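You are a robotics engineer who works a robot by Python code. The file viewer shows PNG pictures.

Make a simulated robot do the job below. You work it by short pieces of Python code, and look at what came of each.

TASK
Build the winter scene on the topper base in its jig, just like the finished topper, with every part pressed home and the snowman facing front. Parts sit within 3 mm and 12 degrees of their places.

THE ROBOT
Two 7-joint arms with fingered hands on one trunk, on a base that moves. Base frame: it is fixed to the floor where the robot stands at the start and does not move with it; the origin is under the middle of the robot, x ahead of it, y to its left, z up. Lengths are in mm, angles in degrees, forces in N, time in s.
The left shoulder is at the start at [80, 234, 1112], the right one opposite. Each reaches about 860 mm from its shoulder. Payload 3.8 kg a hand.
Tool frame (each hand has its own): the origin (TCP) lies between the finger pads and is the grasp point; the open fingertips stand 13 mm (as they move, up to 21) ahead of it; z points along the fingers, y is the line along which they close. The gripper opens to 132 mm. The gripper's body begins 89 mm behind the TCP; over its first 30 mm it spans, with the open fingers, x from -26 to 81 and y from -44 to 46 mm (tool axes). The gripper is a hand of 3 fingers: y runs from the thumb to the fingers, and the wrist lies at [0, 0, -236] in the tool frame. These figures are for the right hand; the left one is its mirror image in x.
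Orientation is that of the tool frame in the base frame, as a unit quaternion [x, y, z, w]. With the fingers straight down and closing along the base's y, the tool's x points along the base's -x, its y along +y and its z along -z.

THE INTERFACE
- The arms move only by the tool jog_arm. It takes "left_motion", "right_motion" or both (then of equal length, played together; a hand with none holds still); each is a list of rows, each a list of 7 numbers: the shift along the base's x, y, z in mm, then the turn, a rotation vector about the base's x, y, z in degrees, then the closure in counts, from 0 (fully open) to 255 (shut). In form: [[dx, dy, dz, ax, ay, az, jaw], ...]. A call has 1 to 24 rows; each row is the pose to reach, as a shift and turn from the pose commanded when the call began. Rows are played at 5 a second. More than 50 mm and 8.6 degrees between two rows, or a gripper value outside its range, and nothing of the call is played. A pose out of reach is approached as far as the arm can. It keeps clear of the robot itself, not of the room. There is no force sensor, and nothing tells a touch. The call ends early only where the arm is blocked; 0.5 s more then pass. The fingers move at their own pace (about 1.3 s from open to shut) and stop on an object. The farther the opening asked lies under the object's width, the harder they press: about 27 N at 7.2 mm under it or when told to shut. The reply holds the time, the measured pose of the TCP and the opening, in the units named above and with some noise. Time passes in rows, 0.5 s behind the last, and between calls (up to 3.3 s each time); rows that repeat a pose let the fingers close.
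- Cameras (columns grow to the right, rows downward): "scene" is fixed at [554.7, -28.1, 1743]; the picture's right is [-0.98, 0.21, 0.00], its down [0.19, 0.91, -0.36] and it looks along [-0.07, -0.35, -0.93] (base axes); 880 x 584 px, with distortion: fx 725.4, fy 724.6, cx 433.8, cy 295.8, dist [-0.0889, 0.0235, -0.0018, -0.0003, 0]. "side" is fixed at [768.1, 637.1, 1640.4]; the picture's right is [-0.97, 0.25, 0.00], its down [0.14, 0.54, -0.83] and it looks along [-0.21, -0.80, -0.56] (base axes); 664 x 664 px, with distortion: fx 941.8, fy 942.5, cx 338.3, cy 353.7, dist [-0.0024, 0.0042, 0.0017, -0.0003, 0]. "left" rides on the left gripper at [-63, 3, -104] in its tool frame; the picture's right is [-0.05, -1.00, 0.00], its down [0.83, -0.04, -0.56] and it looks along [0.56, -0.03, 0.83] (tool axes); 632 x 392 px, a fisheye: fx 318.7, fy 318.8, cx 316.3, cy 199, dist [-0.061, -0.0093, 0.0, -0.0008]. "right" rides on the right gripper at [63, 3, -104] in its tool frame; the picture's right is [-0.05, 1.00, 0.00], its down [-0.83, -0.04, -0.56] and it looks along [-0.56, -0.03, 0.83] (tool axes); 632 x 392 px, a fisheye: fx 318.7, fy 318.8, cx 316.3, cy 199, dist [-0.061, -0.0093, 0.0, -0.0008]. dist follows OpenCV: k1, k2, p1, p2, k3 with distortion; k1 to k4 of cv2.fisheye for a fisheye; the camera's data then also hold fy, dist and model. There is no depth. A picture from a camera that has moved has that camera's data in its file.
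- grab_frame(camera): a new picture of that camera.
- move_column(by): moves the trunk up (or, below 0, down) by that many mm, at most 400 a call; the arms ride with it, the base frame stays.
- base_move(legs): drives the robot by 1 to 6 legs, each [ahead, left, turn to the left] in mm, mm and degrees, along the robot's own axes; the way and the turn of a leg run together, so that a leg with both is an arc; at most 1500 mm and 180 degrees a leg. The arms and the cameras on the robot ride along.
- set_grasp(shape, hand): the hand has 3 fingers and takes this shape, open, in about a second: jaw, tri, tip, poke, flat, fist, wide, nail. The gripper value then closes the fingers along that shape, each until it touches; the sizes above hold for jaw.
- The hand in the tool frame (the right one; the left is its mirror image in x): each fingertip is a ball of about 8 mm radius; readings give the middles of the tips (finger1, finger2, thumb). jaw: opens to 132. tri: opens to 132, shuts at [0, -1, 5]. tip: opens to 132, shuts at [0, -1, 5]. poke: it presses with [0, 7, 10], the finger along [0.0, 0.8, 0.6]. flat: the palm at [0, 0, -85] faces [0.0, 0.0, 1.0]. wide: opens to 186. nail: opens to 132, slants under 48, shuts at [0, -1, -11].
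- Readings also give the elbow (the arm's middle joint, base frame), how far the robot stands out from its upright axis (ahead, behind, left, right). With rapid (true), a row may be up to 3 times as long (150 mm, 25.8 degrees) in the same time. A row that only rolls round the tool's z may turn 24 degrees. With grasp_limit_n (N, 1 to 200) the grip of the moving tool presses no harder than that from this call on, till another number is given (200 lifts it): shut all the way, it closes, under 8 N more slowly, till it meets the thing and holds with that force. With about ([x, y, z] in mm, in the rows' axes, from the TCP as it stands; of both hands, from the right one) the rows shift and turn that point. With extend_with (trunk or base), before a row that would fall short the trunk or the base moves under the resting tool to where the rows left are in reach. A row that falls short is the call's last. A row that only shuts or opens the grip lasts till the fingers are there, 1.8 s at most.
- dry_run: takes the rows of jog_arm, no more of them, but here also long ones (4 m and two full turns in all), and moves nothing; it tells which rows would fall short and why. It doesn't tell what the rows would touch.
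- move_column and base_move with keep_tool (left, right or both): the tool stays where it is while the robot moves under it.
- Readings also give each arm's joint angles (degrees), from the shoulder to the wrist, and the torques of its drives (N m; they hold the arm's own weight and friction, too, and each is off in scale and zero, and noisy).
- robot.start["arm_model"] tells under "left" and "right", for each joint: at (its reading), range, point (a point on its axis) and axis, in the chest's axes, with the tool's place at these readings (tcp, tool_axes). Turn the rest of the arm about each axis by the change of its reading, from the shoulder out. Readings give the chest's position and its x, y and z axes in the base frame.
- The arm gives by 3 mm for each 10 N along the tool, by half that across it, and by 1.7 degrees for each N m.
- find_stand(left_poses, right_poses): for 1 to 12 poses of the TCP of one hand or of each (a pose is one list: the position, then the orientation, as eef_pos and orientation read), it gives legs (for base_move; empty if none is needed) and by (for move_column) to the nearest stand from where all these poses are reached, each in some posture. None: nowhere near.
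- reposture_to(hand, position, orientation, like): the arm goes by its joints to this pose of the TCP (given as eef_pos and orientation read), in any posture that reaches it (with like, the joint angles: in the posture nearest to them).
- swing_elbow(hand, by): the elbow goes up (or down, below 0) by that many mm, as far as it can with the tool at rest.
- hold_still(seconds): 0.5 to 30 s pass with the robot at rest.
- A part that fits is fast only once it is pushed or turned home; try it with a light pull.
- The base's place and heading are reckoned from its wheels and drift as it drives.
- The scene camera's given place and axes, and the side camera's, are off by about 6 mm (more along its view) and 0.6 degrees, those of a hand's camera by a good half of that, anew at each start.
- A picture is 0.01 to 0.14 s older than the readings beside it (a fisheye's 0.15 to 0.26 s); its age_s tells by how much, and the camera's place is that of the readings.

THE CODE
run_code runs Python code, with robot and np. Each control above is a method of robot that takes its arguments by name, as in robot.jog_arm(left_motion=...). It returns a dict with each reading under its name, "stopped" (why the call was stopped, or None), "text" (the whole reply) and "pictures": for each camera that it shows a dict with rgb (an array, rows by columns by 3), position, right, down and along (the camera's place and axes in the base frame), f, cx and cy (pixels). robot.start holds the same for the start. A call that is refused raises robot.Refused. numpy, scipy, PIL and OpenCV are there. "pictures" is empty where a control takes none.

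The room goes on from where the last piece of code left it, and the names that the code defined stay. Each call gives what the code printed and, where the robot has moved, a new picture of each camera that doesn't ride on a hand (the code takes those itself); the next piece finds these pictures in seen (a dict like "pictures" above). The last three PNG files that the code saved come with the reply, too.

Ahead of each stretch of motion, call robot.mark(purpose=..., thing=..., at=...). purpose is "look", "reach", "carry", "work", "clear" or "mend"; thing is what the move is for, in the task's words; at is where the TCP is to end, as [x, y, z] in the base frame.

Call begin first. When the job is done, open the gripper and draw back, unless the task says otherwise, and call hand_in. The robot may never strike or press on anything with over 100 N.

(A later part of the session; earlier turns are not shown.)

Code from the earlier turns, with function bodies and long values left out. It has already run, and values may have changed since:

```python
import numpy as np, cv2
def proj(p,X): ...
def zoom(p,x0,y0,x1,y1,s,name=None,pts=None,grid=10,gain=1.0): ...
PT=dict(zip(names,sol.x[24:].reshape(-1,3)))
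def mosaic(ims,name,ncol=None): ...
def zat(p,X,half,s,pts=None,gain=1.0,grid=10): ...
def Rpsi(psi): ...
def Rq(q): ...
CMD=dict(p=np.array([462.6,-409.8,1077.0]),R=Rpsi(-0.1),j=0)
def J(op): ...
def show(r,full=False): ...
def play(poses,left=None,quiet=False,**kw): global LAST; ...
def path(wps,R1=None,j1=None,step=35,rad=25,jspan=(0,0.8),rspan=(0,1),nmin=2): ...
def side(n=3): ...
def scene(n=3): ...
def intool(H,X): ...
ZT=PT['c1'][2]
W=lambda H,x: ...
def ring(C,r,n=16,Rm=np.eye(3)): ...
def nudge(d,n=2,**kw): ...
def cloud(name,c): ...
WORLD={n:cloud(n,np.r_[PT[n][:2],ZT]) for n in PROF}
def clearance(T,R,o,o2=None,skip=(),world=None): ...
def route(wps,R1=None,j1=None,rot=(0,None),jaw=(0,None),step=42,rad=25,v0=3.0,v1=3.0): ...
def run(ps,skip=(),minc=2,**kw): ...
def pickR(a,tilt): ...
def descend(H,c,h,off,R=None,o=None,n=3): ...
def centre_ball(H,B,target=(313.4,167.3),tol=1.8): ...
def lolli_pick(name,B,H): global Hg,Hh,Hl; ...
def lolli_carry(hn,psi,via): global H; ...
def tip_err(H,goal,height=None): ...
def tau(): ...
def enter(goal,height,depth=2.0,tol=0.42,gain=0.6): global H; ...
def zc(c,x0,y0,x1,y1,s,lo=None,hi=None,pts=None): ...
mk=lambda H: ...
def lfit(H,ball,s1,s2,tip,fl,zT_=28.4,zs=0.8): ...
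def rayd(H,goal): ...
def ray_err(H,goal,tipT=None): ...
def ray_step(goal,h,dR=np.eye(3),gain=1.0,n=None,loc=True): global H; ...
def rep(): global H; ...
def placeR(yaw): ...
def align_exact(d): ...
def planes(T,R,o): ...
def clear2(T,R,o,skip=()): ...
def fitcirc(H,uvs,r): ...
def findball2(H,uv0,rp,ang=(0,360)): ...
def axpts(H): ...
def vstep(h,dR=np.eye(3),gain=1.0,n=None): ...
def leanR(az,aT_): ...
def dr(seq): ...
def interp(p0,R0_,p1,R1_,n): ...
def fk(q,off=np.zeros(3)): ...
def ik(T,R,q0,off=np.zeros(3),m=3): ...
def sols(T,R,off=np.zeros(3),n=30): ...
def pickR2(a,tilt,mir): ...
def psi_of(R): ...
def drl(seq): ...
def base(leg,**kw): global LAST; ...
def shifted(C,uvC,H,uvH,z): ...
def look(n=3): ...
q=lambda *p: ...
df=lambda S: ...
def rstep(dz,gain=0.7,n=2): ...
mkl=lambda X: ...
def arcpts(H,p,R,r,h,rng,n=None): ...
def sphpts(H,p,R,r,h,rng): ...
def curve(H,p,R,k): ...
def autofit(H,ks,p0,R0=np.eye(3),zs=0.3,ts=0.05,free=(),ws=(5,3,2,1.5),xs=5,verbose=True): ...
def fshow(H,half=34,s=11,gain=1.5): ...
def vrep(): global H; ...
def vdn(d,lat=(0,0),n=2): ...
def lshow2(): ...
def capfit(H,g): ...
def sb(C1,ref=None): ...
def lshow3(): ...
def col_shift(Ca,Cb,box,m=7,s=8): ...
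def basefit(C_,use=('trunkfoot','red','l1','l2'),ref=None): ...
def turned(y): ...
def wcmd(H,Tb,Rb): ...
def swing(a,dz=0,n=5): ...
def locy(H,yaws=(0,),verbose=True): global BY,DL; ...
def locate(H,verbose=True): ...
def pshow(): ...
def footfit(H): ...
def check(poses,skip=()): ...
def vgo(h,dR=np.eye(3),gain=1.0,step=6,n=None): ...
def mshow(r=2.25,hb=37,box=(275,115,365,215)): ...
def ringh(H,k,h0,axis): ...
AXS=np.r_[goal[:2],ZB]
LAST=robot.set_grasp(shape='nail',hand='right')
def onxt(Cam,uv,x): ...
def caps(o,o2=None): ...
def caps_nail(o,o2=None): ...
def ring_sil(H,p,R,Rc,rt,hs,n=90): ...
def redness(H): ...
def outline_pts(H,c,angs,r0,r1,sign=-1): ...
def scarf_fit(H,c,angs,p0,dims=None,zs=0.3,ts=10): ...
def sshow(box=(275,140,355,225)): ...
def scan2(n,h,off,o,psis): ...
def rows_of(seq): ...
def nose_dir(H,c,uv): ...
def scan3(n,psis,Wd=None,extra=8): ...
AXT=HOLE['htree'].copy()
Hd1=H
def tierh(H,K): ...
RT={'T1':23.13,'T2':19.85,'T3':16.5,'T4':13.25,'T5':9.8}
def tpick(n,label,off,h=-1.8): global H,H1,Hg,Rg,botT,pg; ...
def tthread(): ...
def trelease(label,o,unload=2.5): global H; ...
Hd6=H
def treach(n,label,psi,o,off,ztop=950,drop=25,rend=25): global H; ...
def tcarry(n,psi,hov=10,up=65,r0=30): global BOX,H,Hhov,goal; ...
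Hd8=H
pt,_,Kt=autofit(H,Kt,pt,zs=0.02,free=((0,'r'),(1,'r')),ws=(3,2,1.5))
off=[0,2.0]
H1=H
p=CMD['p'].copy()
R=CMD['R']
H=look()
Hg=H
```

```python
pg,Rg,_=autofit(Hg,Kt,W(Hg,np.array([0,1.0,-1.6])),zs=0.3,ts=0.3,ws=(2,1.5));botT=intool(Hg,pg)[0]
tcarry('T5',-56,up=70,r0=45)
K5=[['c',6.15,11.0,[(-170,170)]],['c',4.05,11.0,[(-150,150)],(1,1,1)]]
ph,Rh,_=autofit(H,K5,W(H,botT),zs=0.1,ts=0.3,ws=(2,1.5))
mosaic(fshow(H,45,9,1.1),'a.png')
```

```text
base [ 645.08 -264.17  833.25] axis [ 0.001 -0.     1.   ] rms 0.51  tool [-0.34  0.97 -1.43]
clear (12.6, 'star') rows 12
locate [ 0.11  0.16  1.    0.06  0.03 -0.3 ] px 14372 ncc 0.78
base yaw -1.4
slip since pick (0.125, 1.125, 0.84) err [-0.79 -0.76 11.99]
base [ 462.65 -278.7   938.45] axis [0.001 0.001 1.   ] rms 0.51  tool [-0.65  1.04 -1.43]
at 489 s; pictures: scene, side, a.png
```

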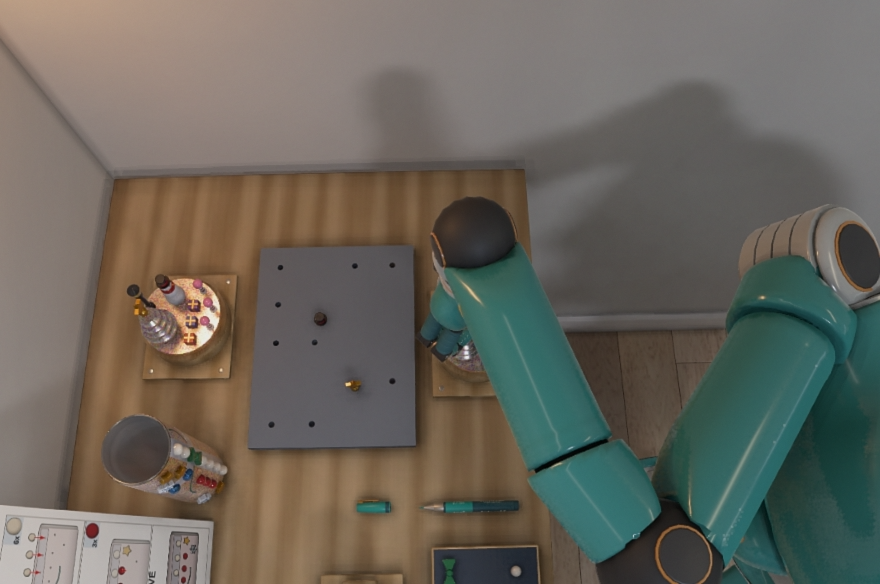

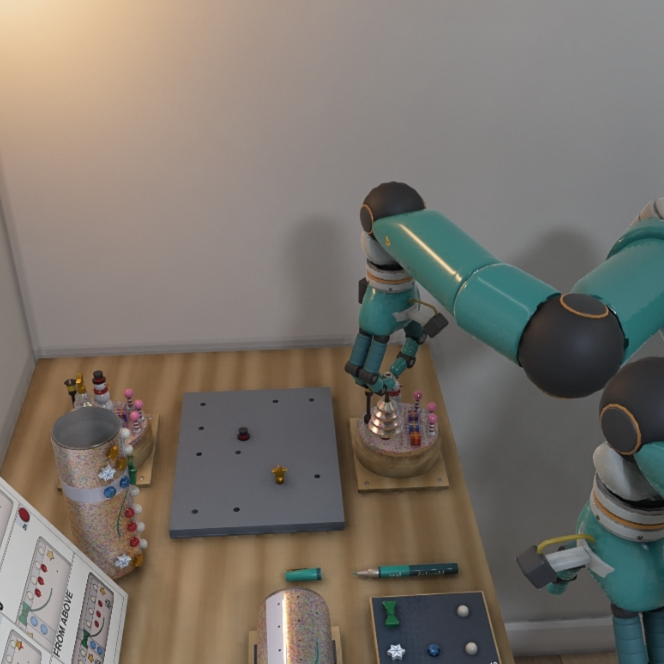

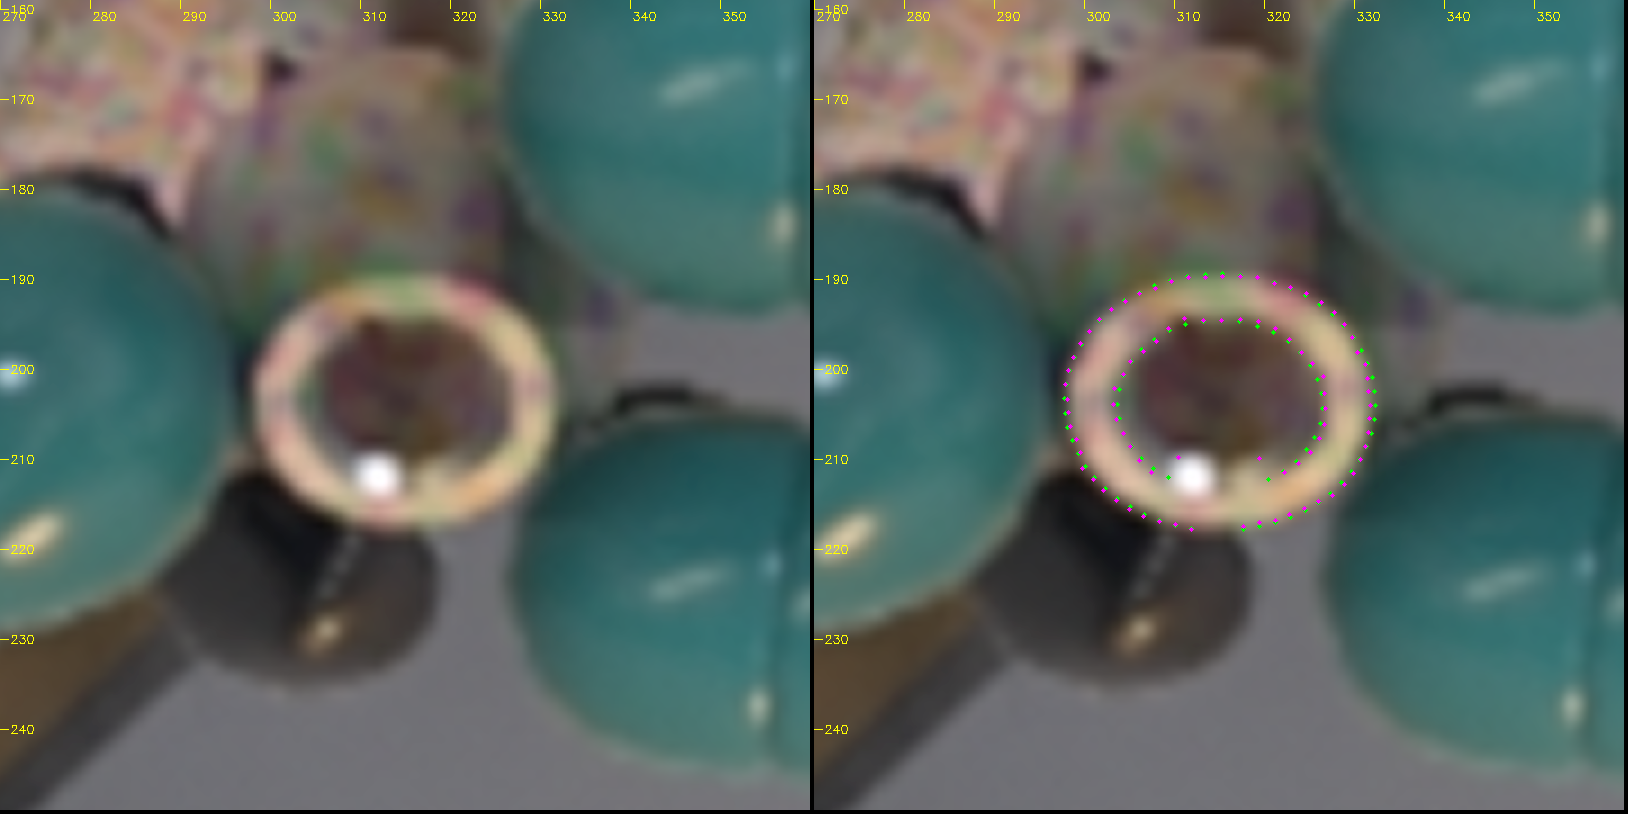

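```python
botT=np.array([-0.55,1.03,-1.5]);BOX=[(296,174,326,196)]
e,s=vgo(2.5)
e,s=tthread()
if s<1.1 and e[2]<-4:
    e,s=vgo(-15,gain=0.8,step=8)
mosaic([zoom(H,220,110,410,290,5,gain=1.2)],'a.png')
```

```text
err [ 0.26 -0.05  2.85] slip [(-0.875, 1.25)] tau [13.37 -5.71] lag [-2.3  3.6  1.7] rawz lag 0.1
err [ 1.19  0.5  -6.17] slip [(-1.0, 2.0)] tau [13.37 -5.56] lag [-1.1  4.1  1.6] rawz lag 0.7
at 491 s; pictures: scene, side, a.png
```

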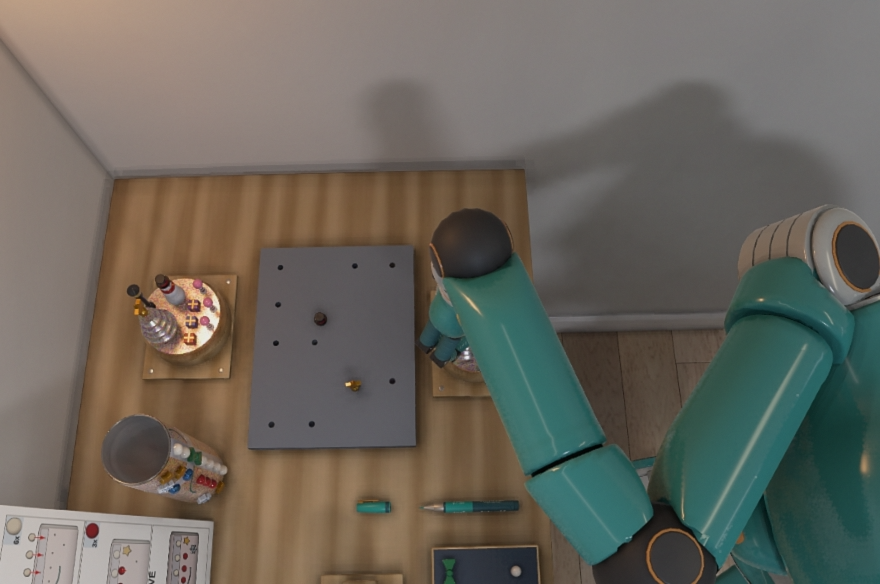

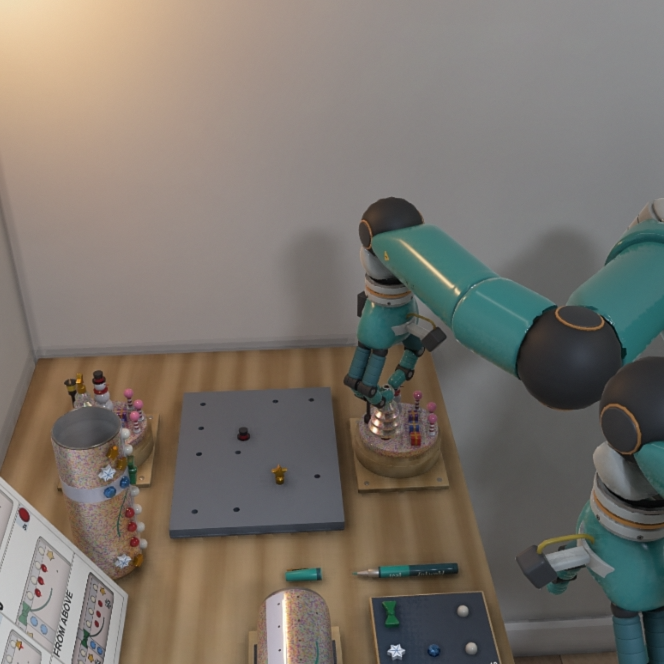

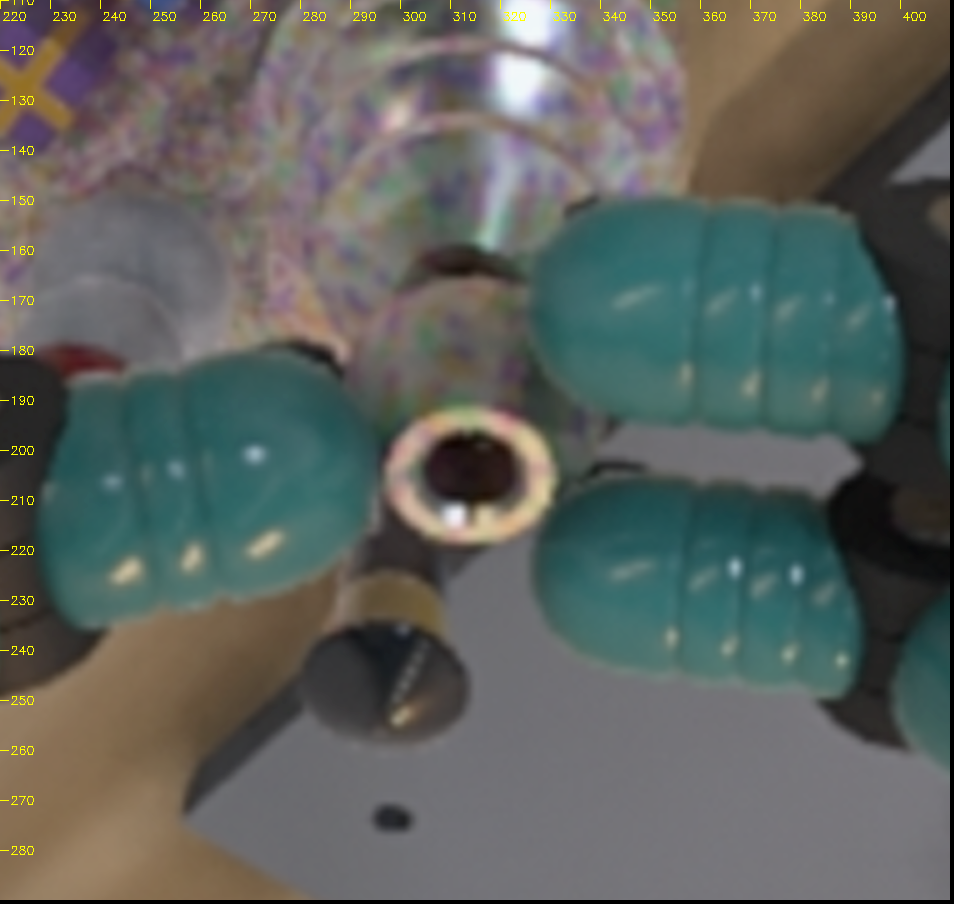

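```python
p=CMD['p'].copy();R=CMD['R']
play([(p+[-0.7,0,-2],R,255),(p+[-0.9,0,-6],R,255),(p+[-0.9,0,-9],R,255)],quiet=True);e,s=vrep()
mosaic([zoom(H,260,140,370,250,8,gain=1.2)],'a.png')
```

```text
err [ -0.03   0.7  -15.07] slip [(-1.0, 2.0)] tau [13.36 -5.95] lag [-1.5  4.3  1.7] rawz lag 1.0
at 492 s; pictures: scene, side, a.png
```

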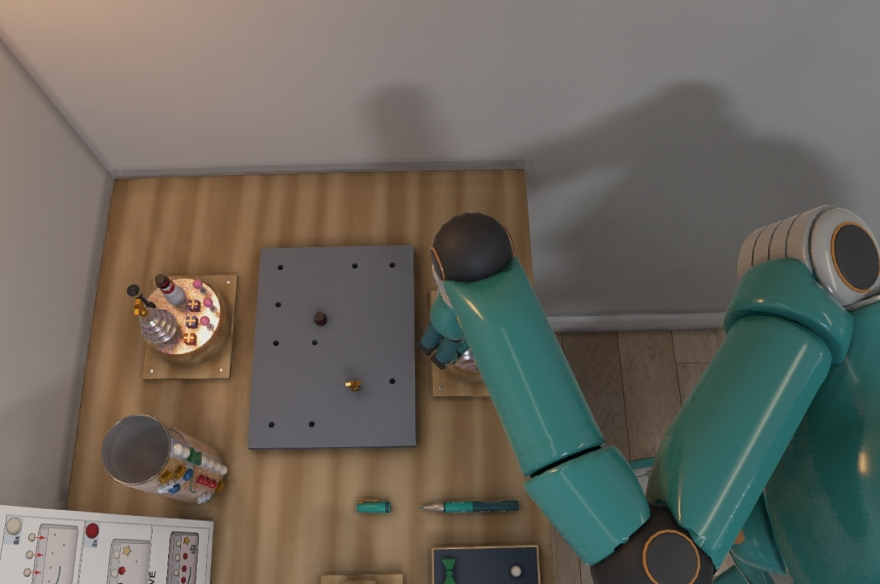

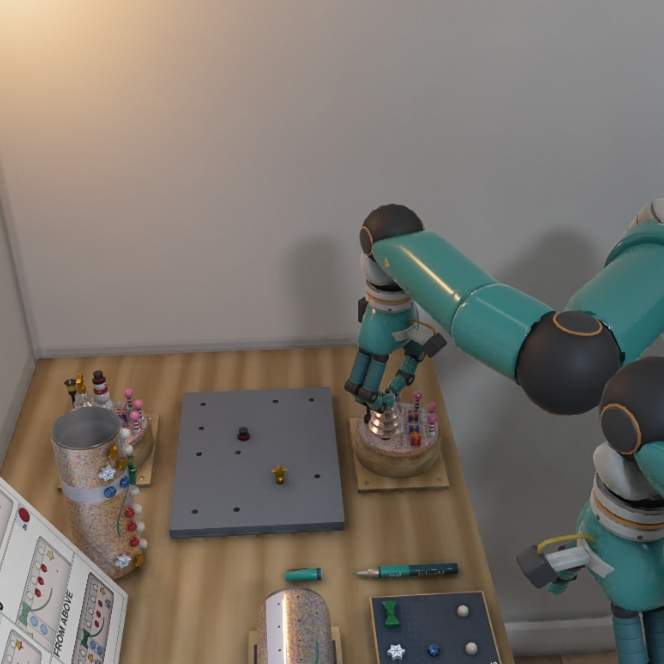

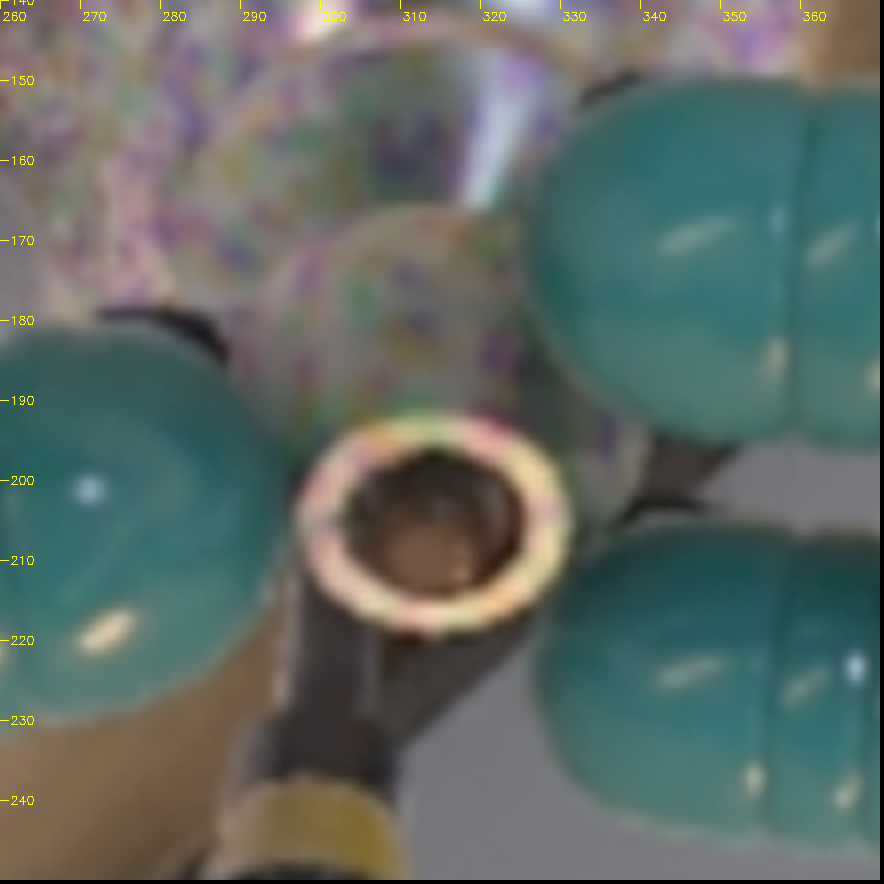

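```python
robot.mark(purpose="work",thing="smallest tree tier",at=(CMD['p']-[0,0,4]).round(1).tolist())
nudge([0,0,-6],3,quiet=True);e,s=vrep();print('bottom',78.4+e[2]);Hp=H
ringh(H,K5[0],60,AXT)
mosaic([zoom(H,260,140,370,250,8,gain=1.2)],'a.png')
```

```text
err [  0.12  -0.16 -21.2 ] slip [(-2.0, 5.0)] tau [12.39 -4.68] lag [-1.3  3.4  1.5] rawz lag 1.3
bottom 57.20412189922459
ring height 71.89 side [-0.51 -0.3 ]
at 493 s; pictures: scene, side, a.png
```

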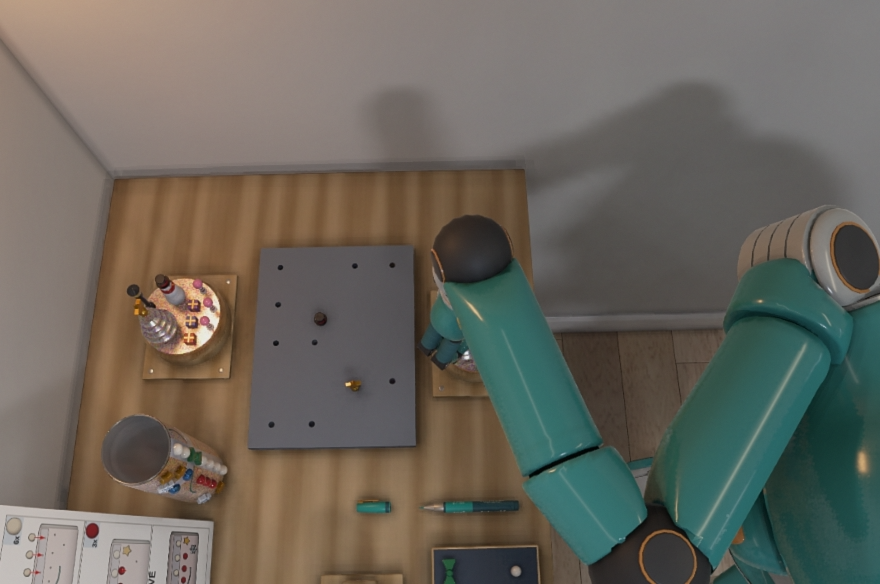

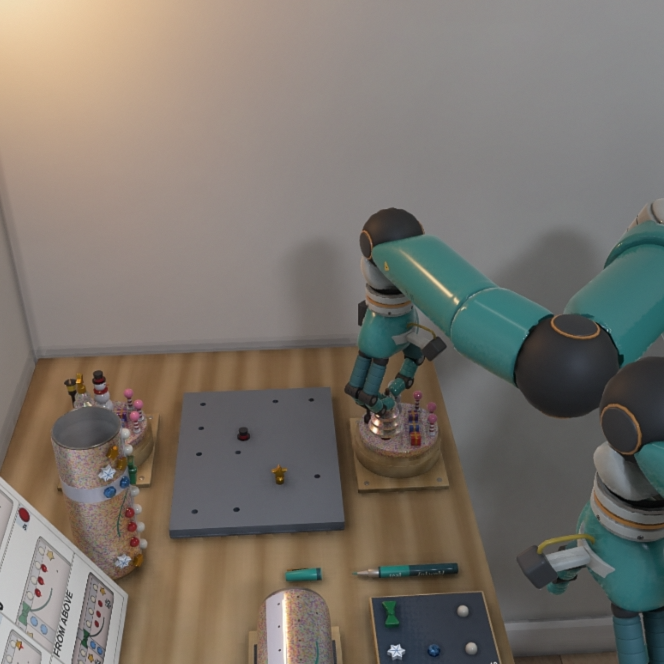

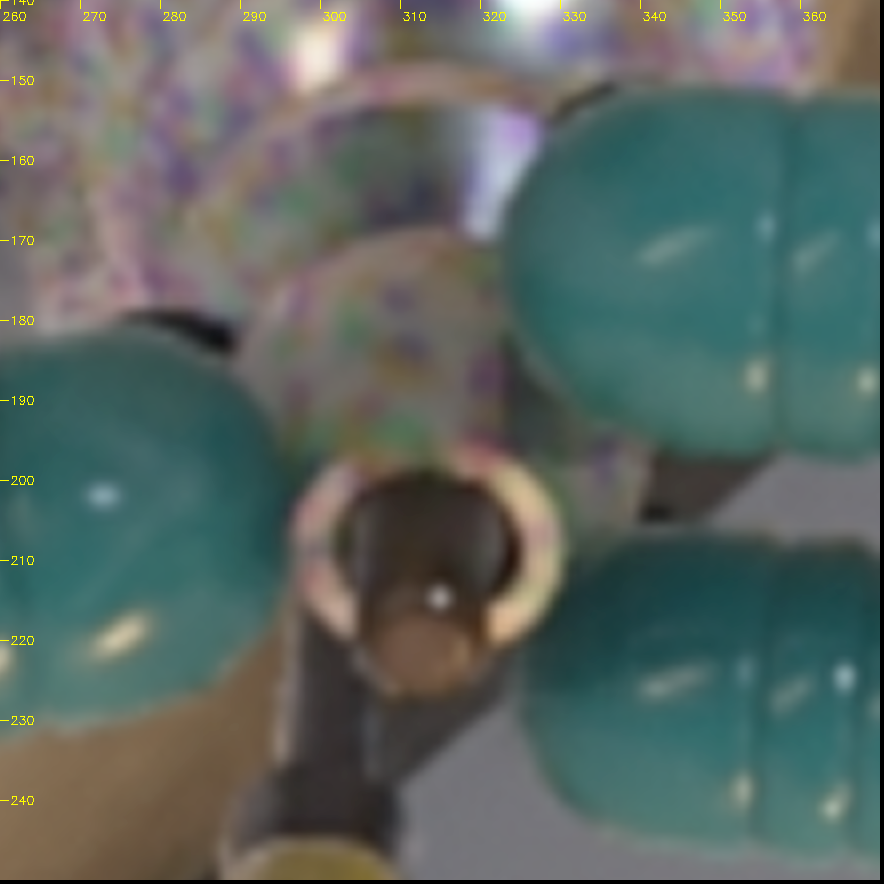

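```python
trelease('smallest tree tier',21,unload=2.0);Hd9=H
pp,Rr_,_=autofit(H,[['c',6.1,11.0,[(-120,120)]],['c',4.05,11.0,[(-110,110)],(1,1,1)]],AXT+[0,0,60],zs=0.4,ts=0.5,ws=(2,1.5));print(pp-AXT)
WORLD['T5']=cloud('T5',AXT+[0,0,60])
ims=[]
for HH in (Hd1,Hd6,Hd8,Hp,Hd9):
    ims.append(zat(HH,AXT+[0,0,76.5],16,11,pts=np.vstack([ring(AXT+[0,0,77.5],2.0,8),ring(AXT+[0,0,76.5],2.85,8)]),gain=1.5))
mosaic(ims,'a.png');zoom(H,220,70,410,260,5,'b.png',gain=1.2);
```

```text
locate [ 0.07 -1.98 -2.2   0.12 -0.03 -0.34] px 13830 ncc 0.79
base yaw -1.36
base [ 462.83 -277.89  907.96] axis [-0.    -0.001  1.   ] rms 0.86  tool [-0.78  0.73  9.86]
[-0.38021704 -0.15321599 59.89802731]
at 495 s; pictures: scene, side, a.png, b.png
```

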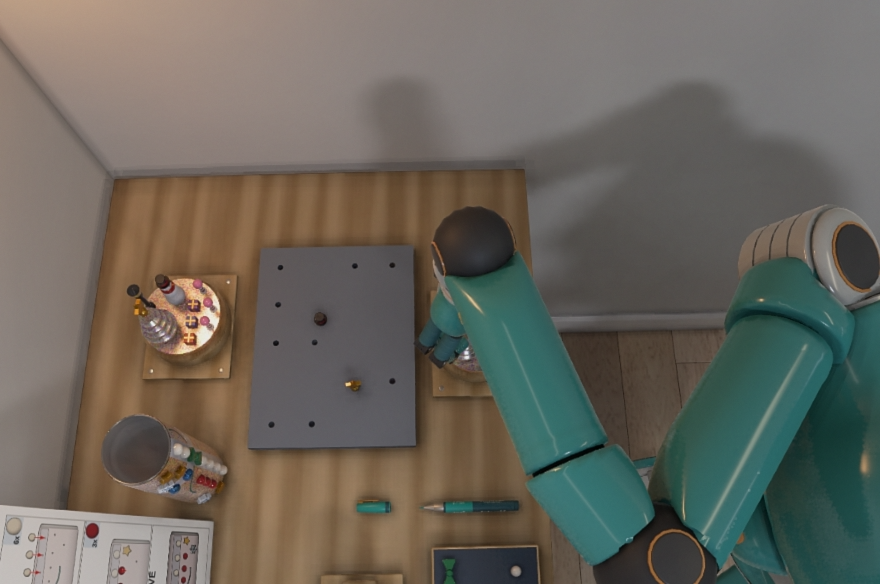

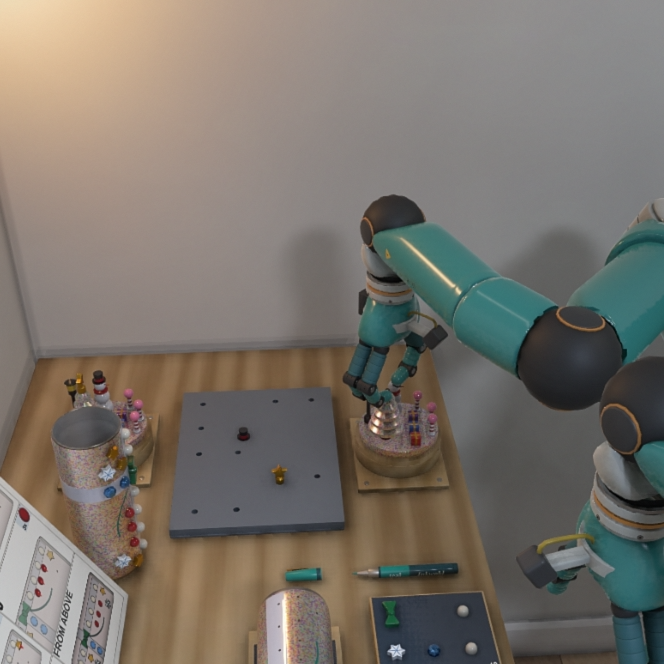

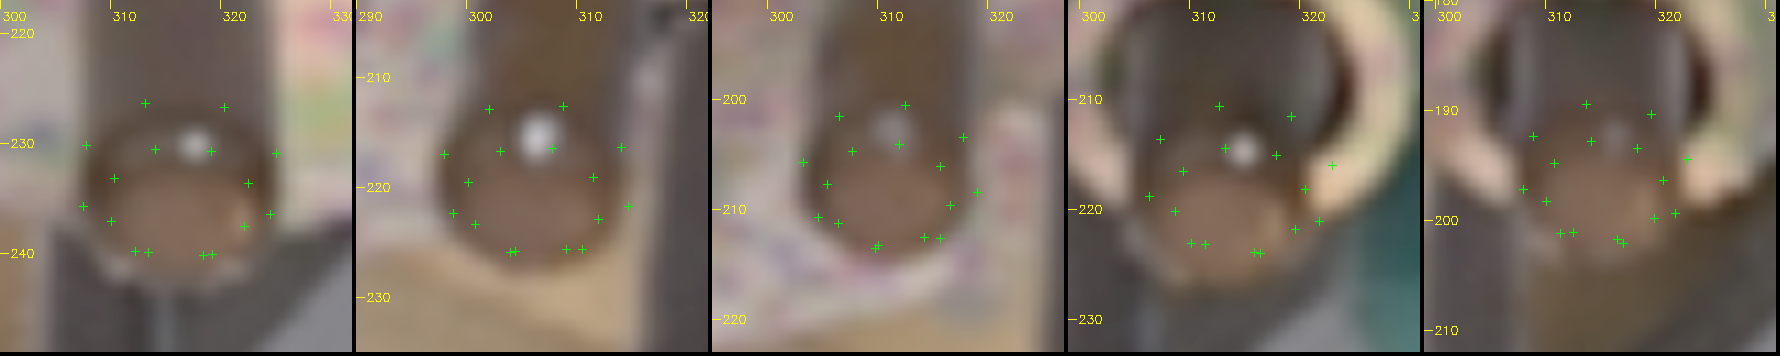

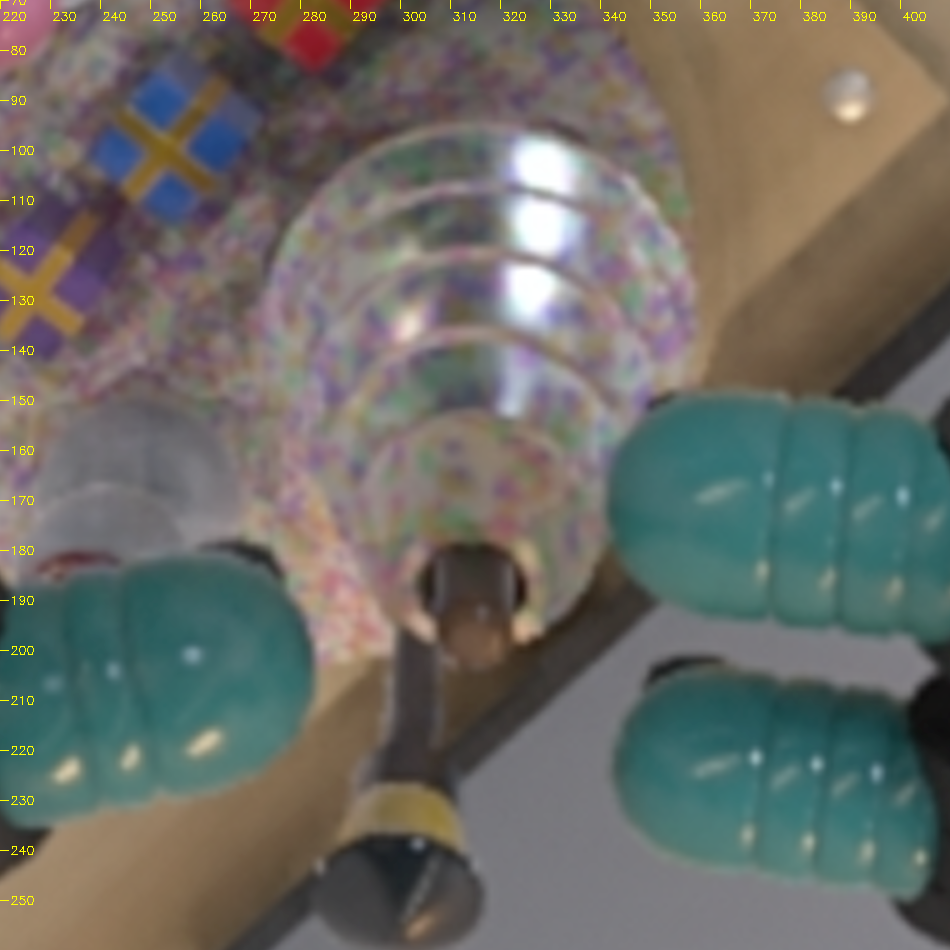

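```python
SHAPE='tip'
for psi in list(range(25,60,5))+list(range(110,135,5))+[165,170,175,180]:
    R=Rpsi(psi);d=np.array([0,0,14])-R@[6,0.8,0]
    print(psi,[min(clearance(AXS+[0,0,54+z]+d,R,o,o2,skip=('sball','mid','scarf','head')) for z in(0,6,12,20)) for o,o2 in((7,-4),(16,None))],clearance(np.r_[PT['hat'][:2],ZT]+d,R,18,skip=('hat',)))
SHAPE='nail'
C_=side();S_=scene()
mosaic([zat(C_,np.r_[PT['hat'][:2],ZT+6],14,20,gain=1.6),zat(S_,np.r_[PT['hat'][:2],ZT+6],14,20,gain=1.6),zat(C_,np.r_[PT['star'][:2],ZT+14],16,18,gain=1.3)],'a.png')
mosaic([zoom(C_,60,362,125,427,12,gain=1.3),zoom(S_,118,268,190,340,11,gain=1.3)],'b.png')
```

```text
25 [(6.1, 'lhead'), (4.9, 'T5')] (49.6, 'star')
30 [(7.4, 'lhead'), (6.0, 'T5')] (48.5, 'star')
35 [(8.9, 'lhead'), (7.2, 'T5')] (47.9, 'star')
40 [(9.4, 'lhead'), (8.6, 'T5')] (47.9, 'star')
45 [(8.4, 'lhead'), (7.3, 'lhead')] (48.4, 'star')
50 [(7.4, 'lhead'), (6.0, 'lhead')] (48.9, 'star')
55 [(6.5, 'lhead'), (4.7, 'lhead')] (50.0, 'star')
110 [(7.6, 'lhead'), (4.6, 'lhead')] (74.0, 'star')
115 [(8.8, 'lhead'), (6.0, 'lhead')] (75.7, 'star')
120 [(10.0, 'lhead'), (7.5, 'lhead')] (76.9, 'star')
125 [(9.9, 'T5'), (8.1, 'T5')] (74.4, 'star')
130 [(9.1, 'T5'), (7.0, 'T5')] (71.9, 'star')
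165 [(12.4, 'T5'), (10.2, 'T5')] (52.8, 'star')
170 [(14.0, 'T5'), (12.0, 'T5')] (50.7, 'star')
175 [(15.8, 'T5'), (14.1, 'T5')] (48.9, 'star')
180 [(17.7, 'T5'), (16.3, 'T5')] (47.6, 'star')
at 495 s; pictures: a.png, b.png
```

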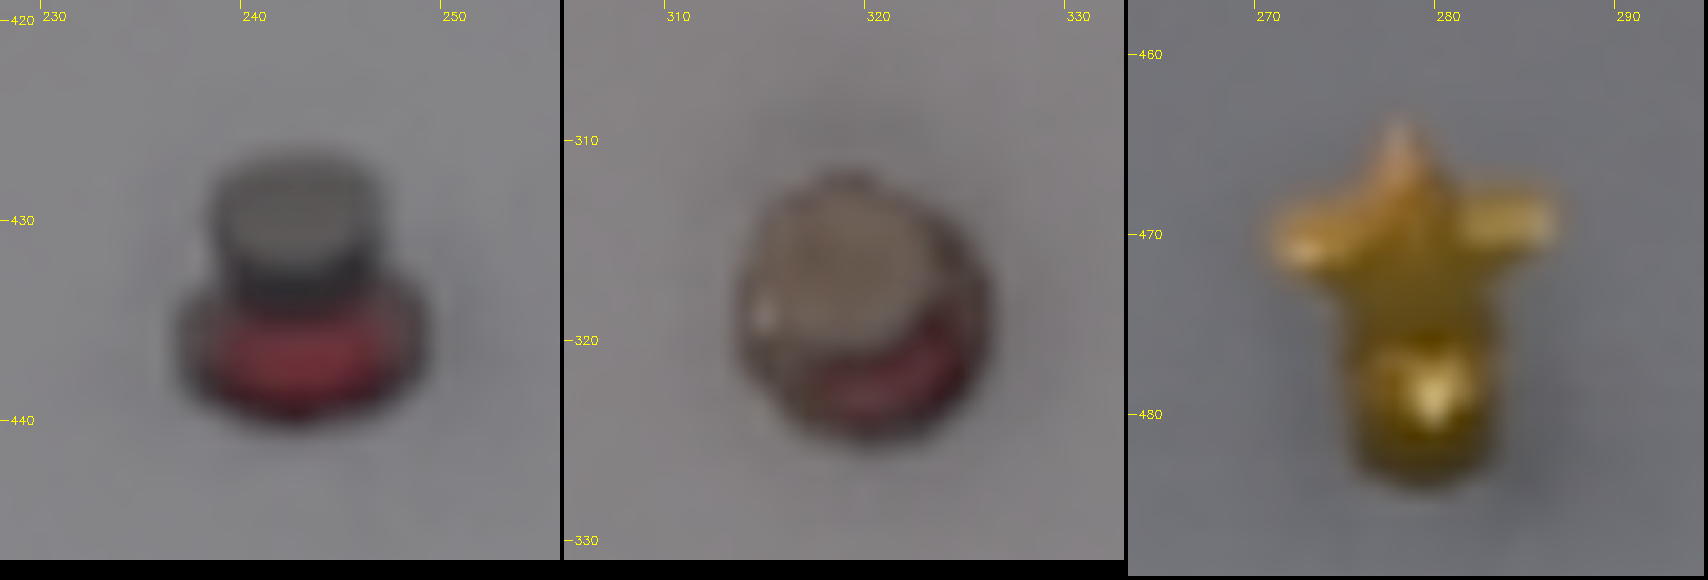

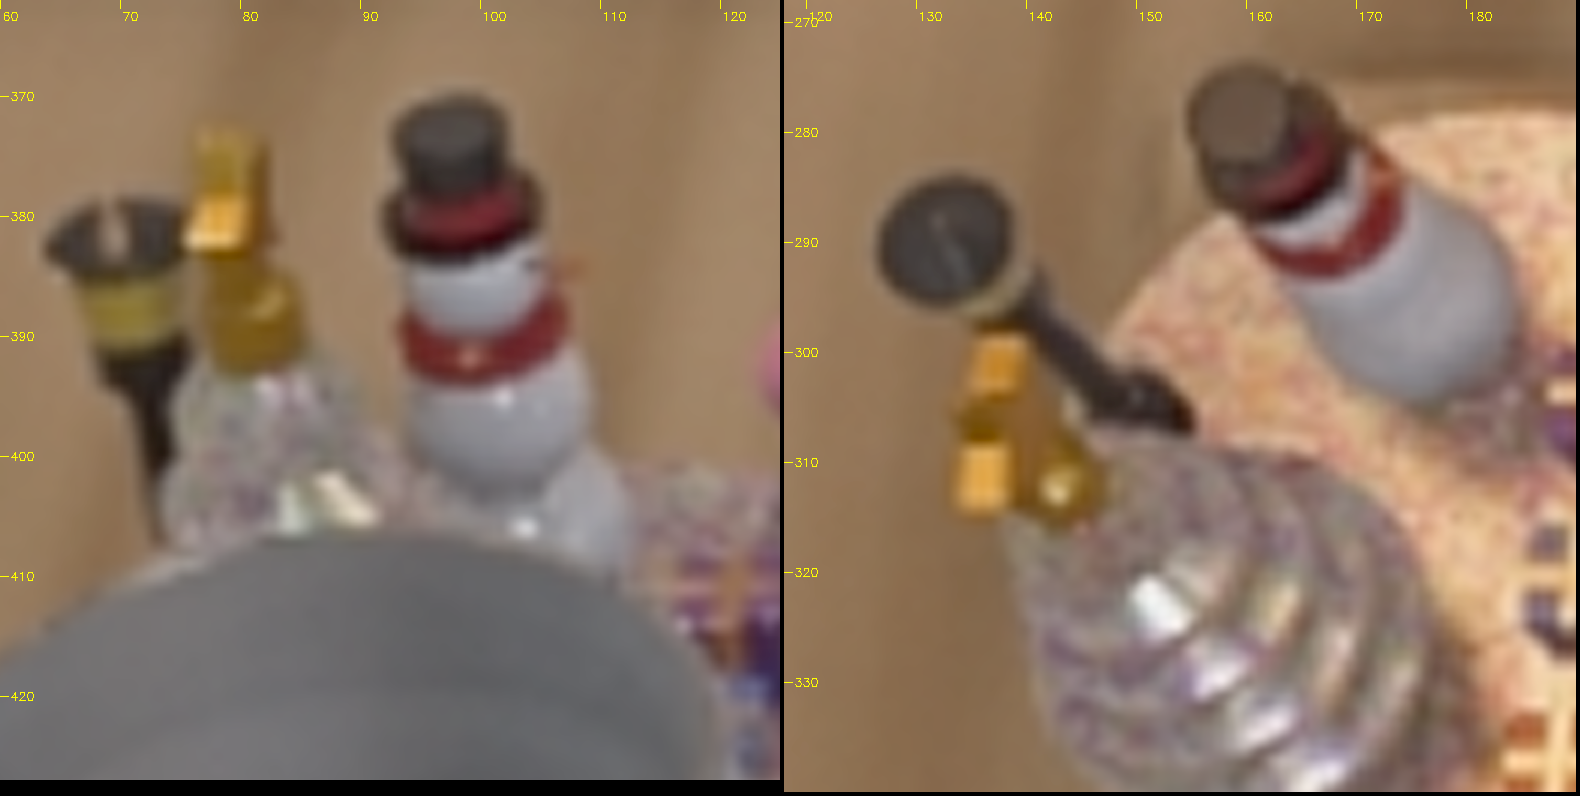

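```python
R=Rpsi(40);T=np.r_[PT['hat'][:2],ZT+15.5+22]-R@[6,0.8,0];p=CMD['p']
robot.mark(purpose="reach",thing="snowman hat",at=(T-[0,0,22]).round(1).tolist())
ps=route([np.r_[p[:2],952],np.r_[p[:2]+(T-p)[:2]*0.75,945],T+[0,0,40]],R,J(40),rot=(30,0),jaw=(45,0),v0=8,v1=8,rad=20)
run(ps,skip=('trunk','T1','T2','T3','T4','T5'),minc=6,quiet=True)
LAST=robot.set_grasp(shape='tip',hand='right');CMD['j']=0;SHAPE='tip';print(LAST['right_opening'],LAST['right_shape'],LAST['stopped'])
ps=path([T],R,J(18),step=9,jspan=(0,0.3),nmin=7)
play(ps,grasp_limit_n=12)
H=look();Hh0=H
zoom(H,270,110,370,220,8,'a.png',gain=1.5,pts=proj(H,np.vstack([ring(np.r_[PT['hat'][:2],ZT+13],6,8),ring(np.r_[PT['hat'][:2],ZT+2],8.7,8)])));
```

```text
clear (30.8, 'lhead') rows 15
125.4 tip None
t 501.0 stop None pos [647.0, -351.8, 852.1] err [ 0.9 11.  -0. ] rot [-0.29  0.14 -0.01] open 26.6
   tips [[12.3, 19.1, 5.8], [-11.9, 19.2, 6.9], [-0.2, -27.4, 5.4]] elbow [465.0, -116.1, 1134.1] q [123.3, 6.4, 118.5, 78.9, 82.4, 79.6, -7.3] tau [18.55, 2.8, -6.39, 1.1, 0.01, -0.06, -0.05]
at 501 s; pictures: scene, side, a.png
```

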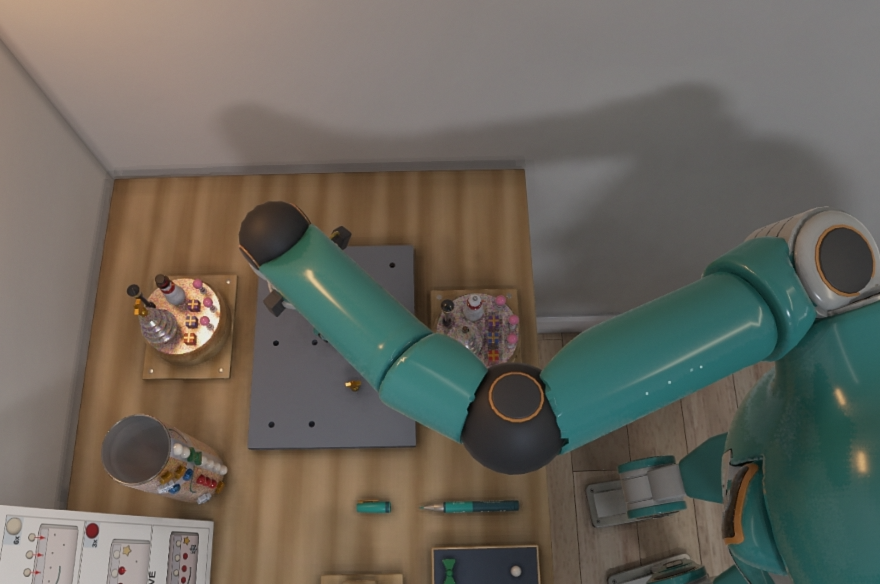

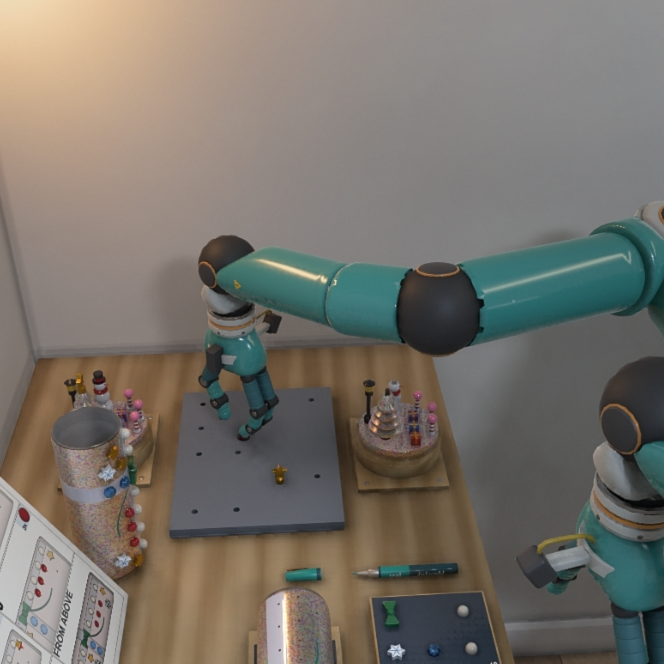

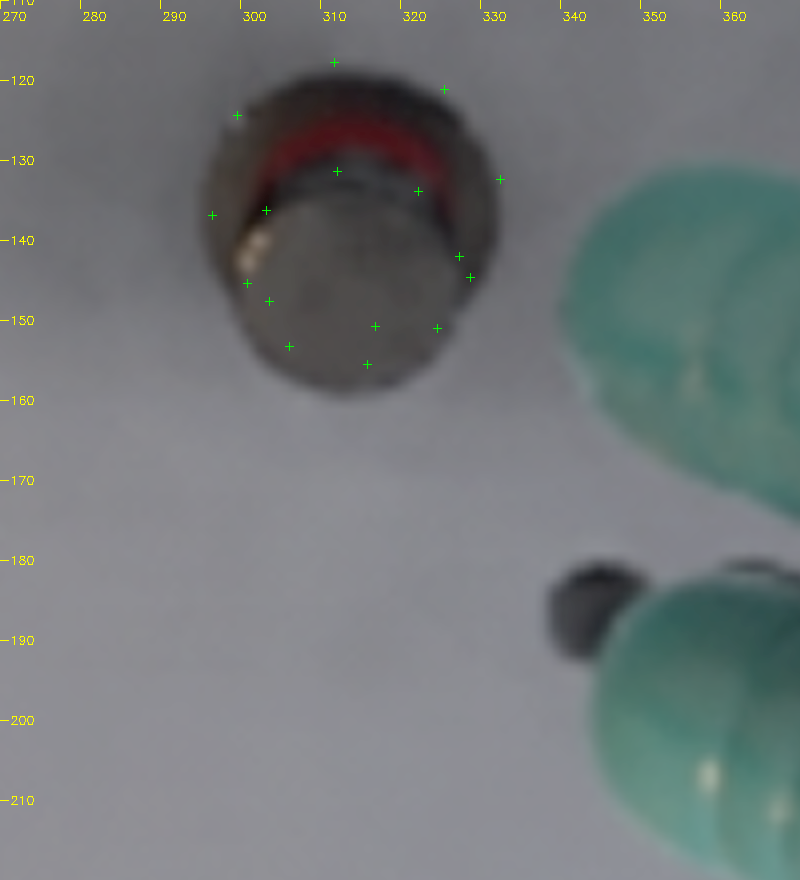

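```python
KHt=[['c',8.7,0.3,[(-60,60)],(1,1,1)],['c',8.7,1.8,[(-110,-80),(80,110)],(1,1,1)],['c',6.3,13,[(-180,-100),(100,180)],(1,1,1)],['c',6.3,13,[(-60,60)],(-1,-1,-1)]]
p0=np.r_[PT['hat'][:2],ZT]+H['R']@[-1.5,-0.3,0]
pa,_,Ka=autofit(H,KHt,p0,zs=0.02,free=((0,'r'),(1,'r'),(2,'r'),(2,'h'),(3,'r'),(3,'h')),ws=(3,2,1.5))
mosaic(fshow(H,28,14,1.8),'a.png')
```

```text
base [ 642.47 -365.36  814.6 ] axis [ 0. -0.  1.] rms 0.36 [(np.float64(8.86), 0.3), (np.float64(8.95), 1.8), (np.float64(6.52), np.float64(12.57)), (np.float64(6.44), np.float64(13.66))] tool [ 4.89  0.19 37.94]
at 501 s; pictures: a.png
```

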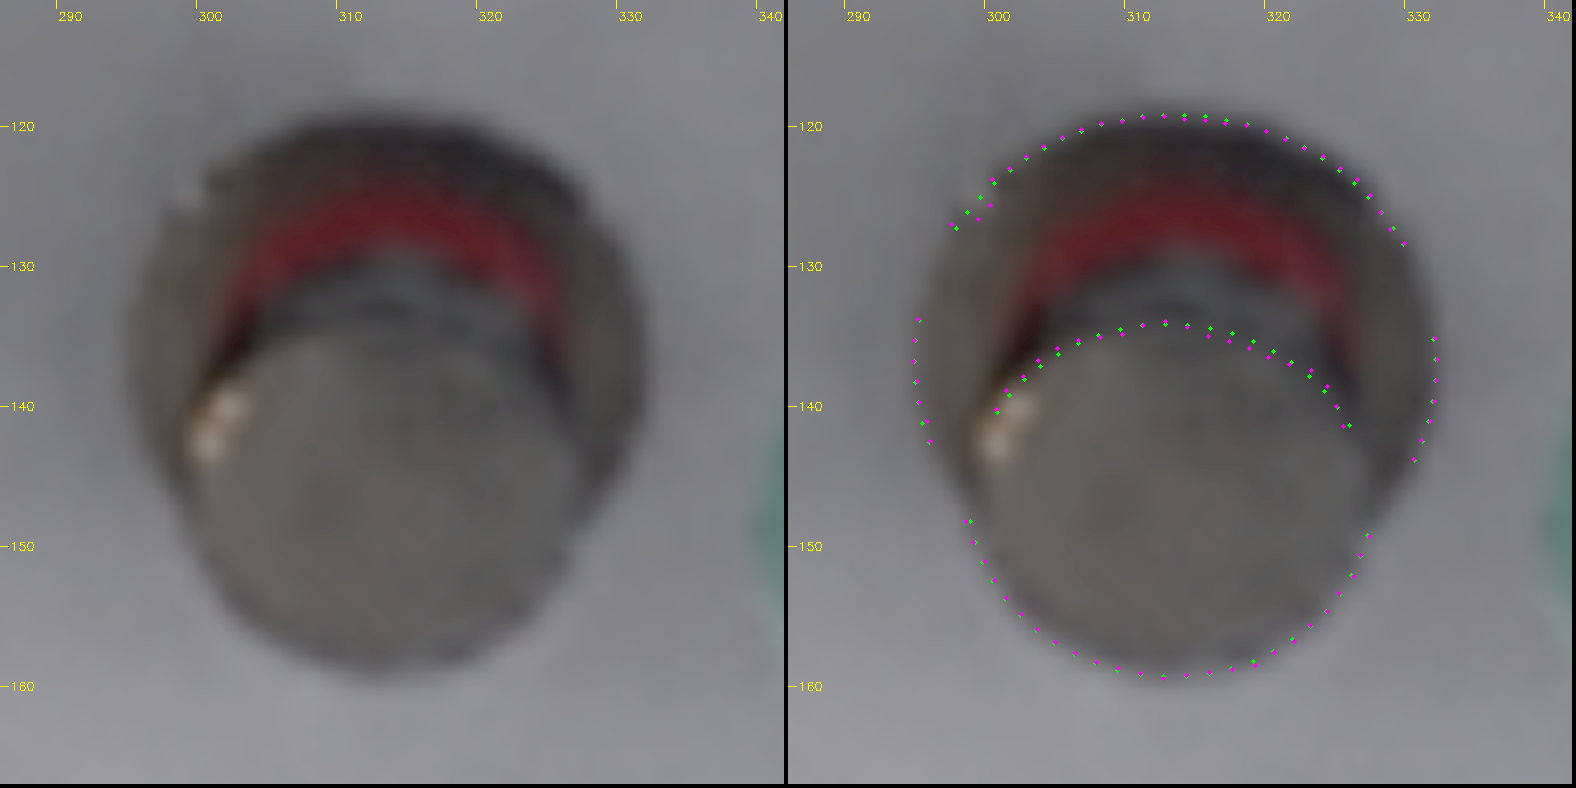

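```python
KHt=[['c',8.86,0.3,[(-60,60)],(1,1,1)],['c',8.95,1.8,[(-110,-80),(80,110)],(1,1,1)],['c',6.5,12.7,[(-180,-100),(100,180)],(1,1,1)]]
H=descend(H,pa,15.5,[6,0.5],o=20,n=4);show(LAST);H1=H
p1,_,K1=autofit(H,KHt,pa,zs=0.3,ws=(4,3,2,1.5))
mosaic(fshow(H,45,9,1.6),'a.png')
```

```text
t 502.4 stop None pos [649.1, -351.5, 829.8] err [ 2.  10.9 -0.3] rot [-0.29  0.14 -0.01] open 19.1
   tips [[12.5, 17.9, 5.2], [-12.9, 19.3, 5.6], [-0.3, -19.0, 4.9]] elbow [461.9, -119.0, 1124.6] q [121.3, 6.1, 119.4, 78.3, 83.9, 78.0, -7.1] tau [18.25, 3.09, -5.93, 1.19, 0.07, -0.09, -0.11]
base [ 642.44 -365.23  814.24] axis [-0. -0.  1.] rms 0.53  tool [ 7.04  0.75 16.58]
at 502 s; pictures: scene, side, a.png
```

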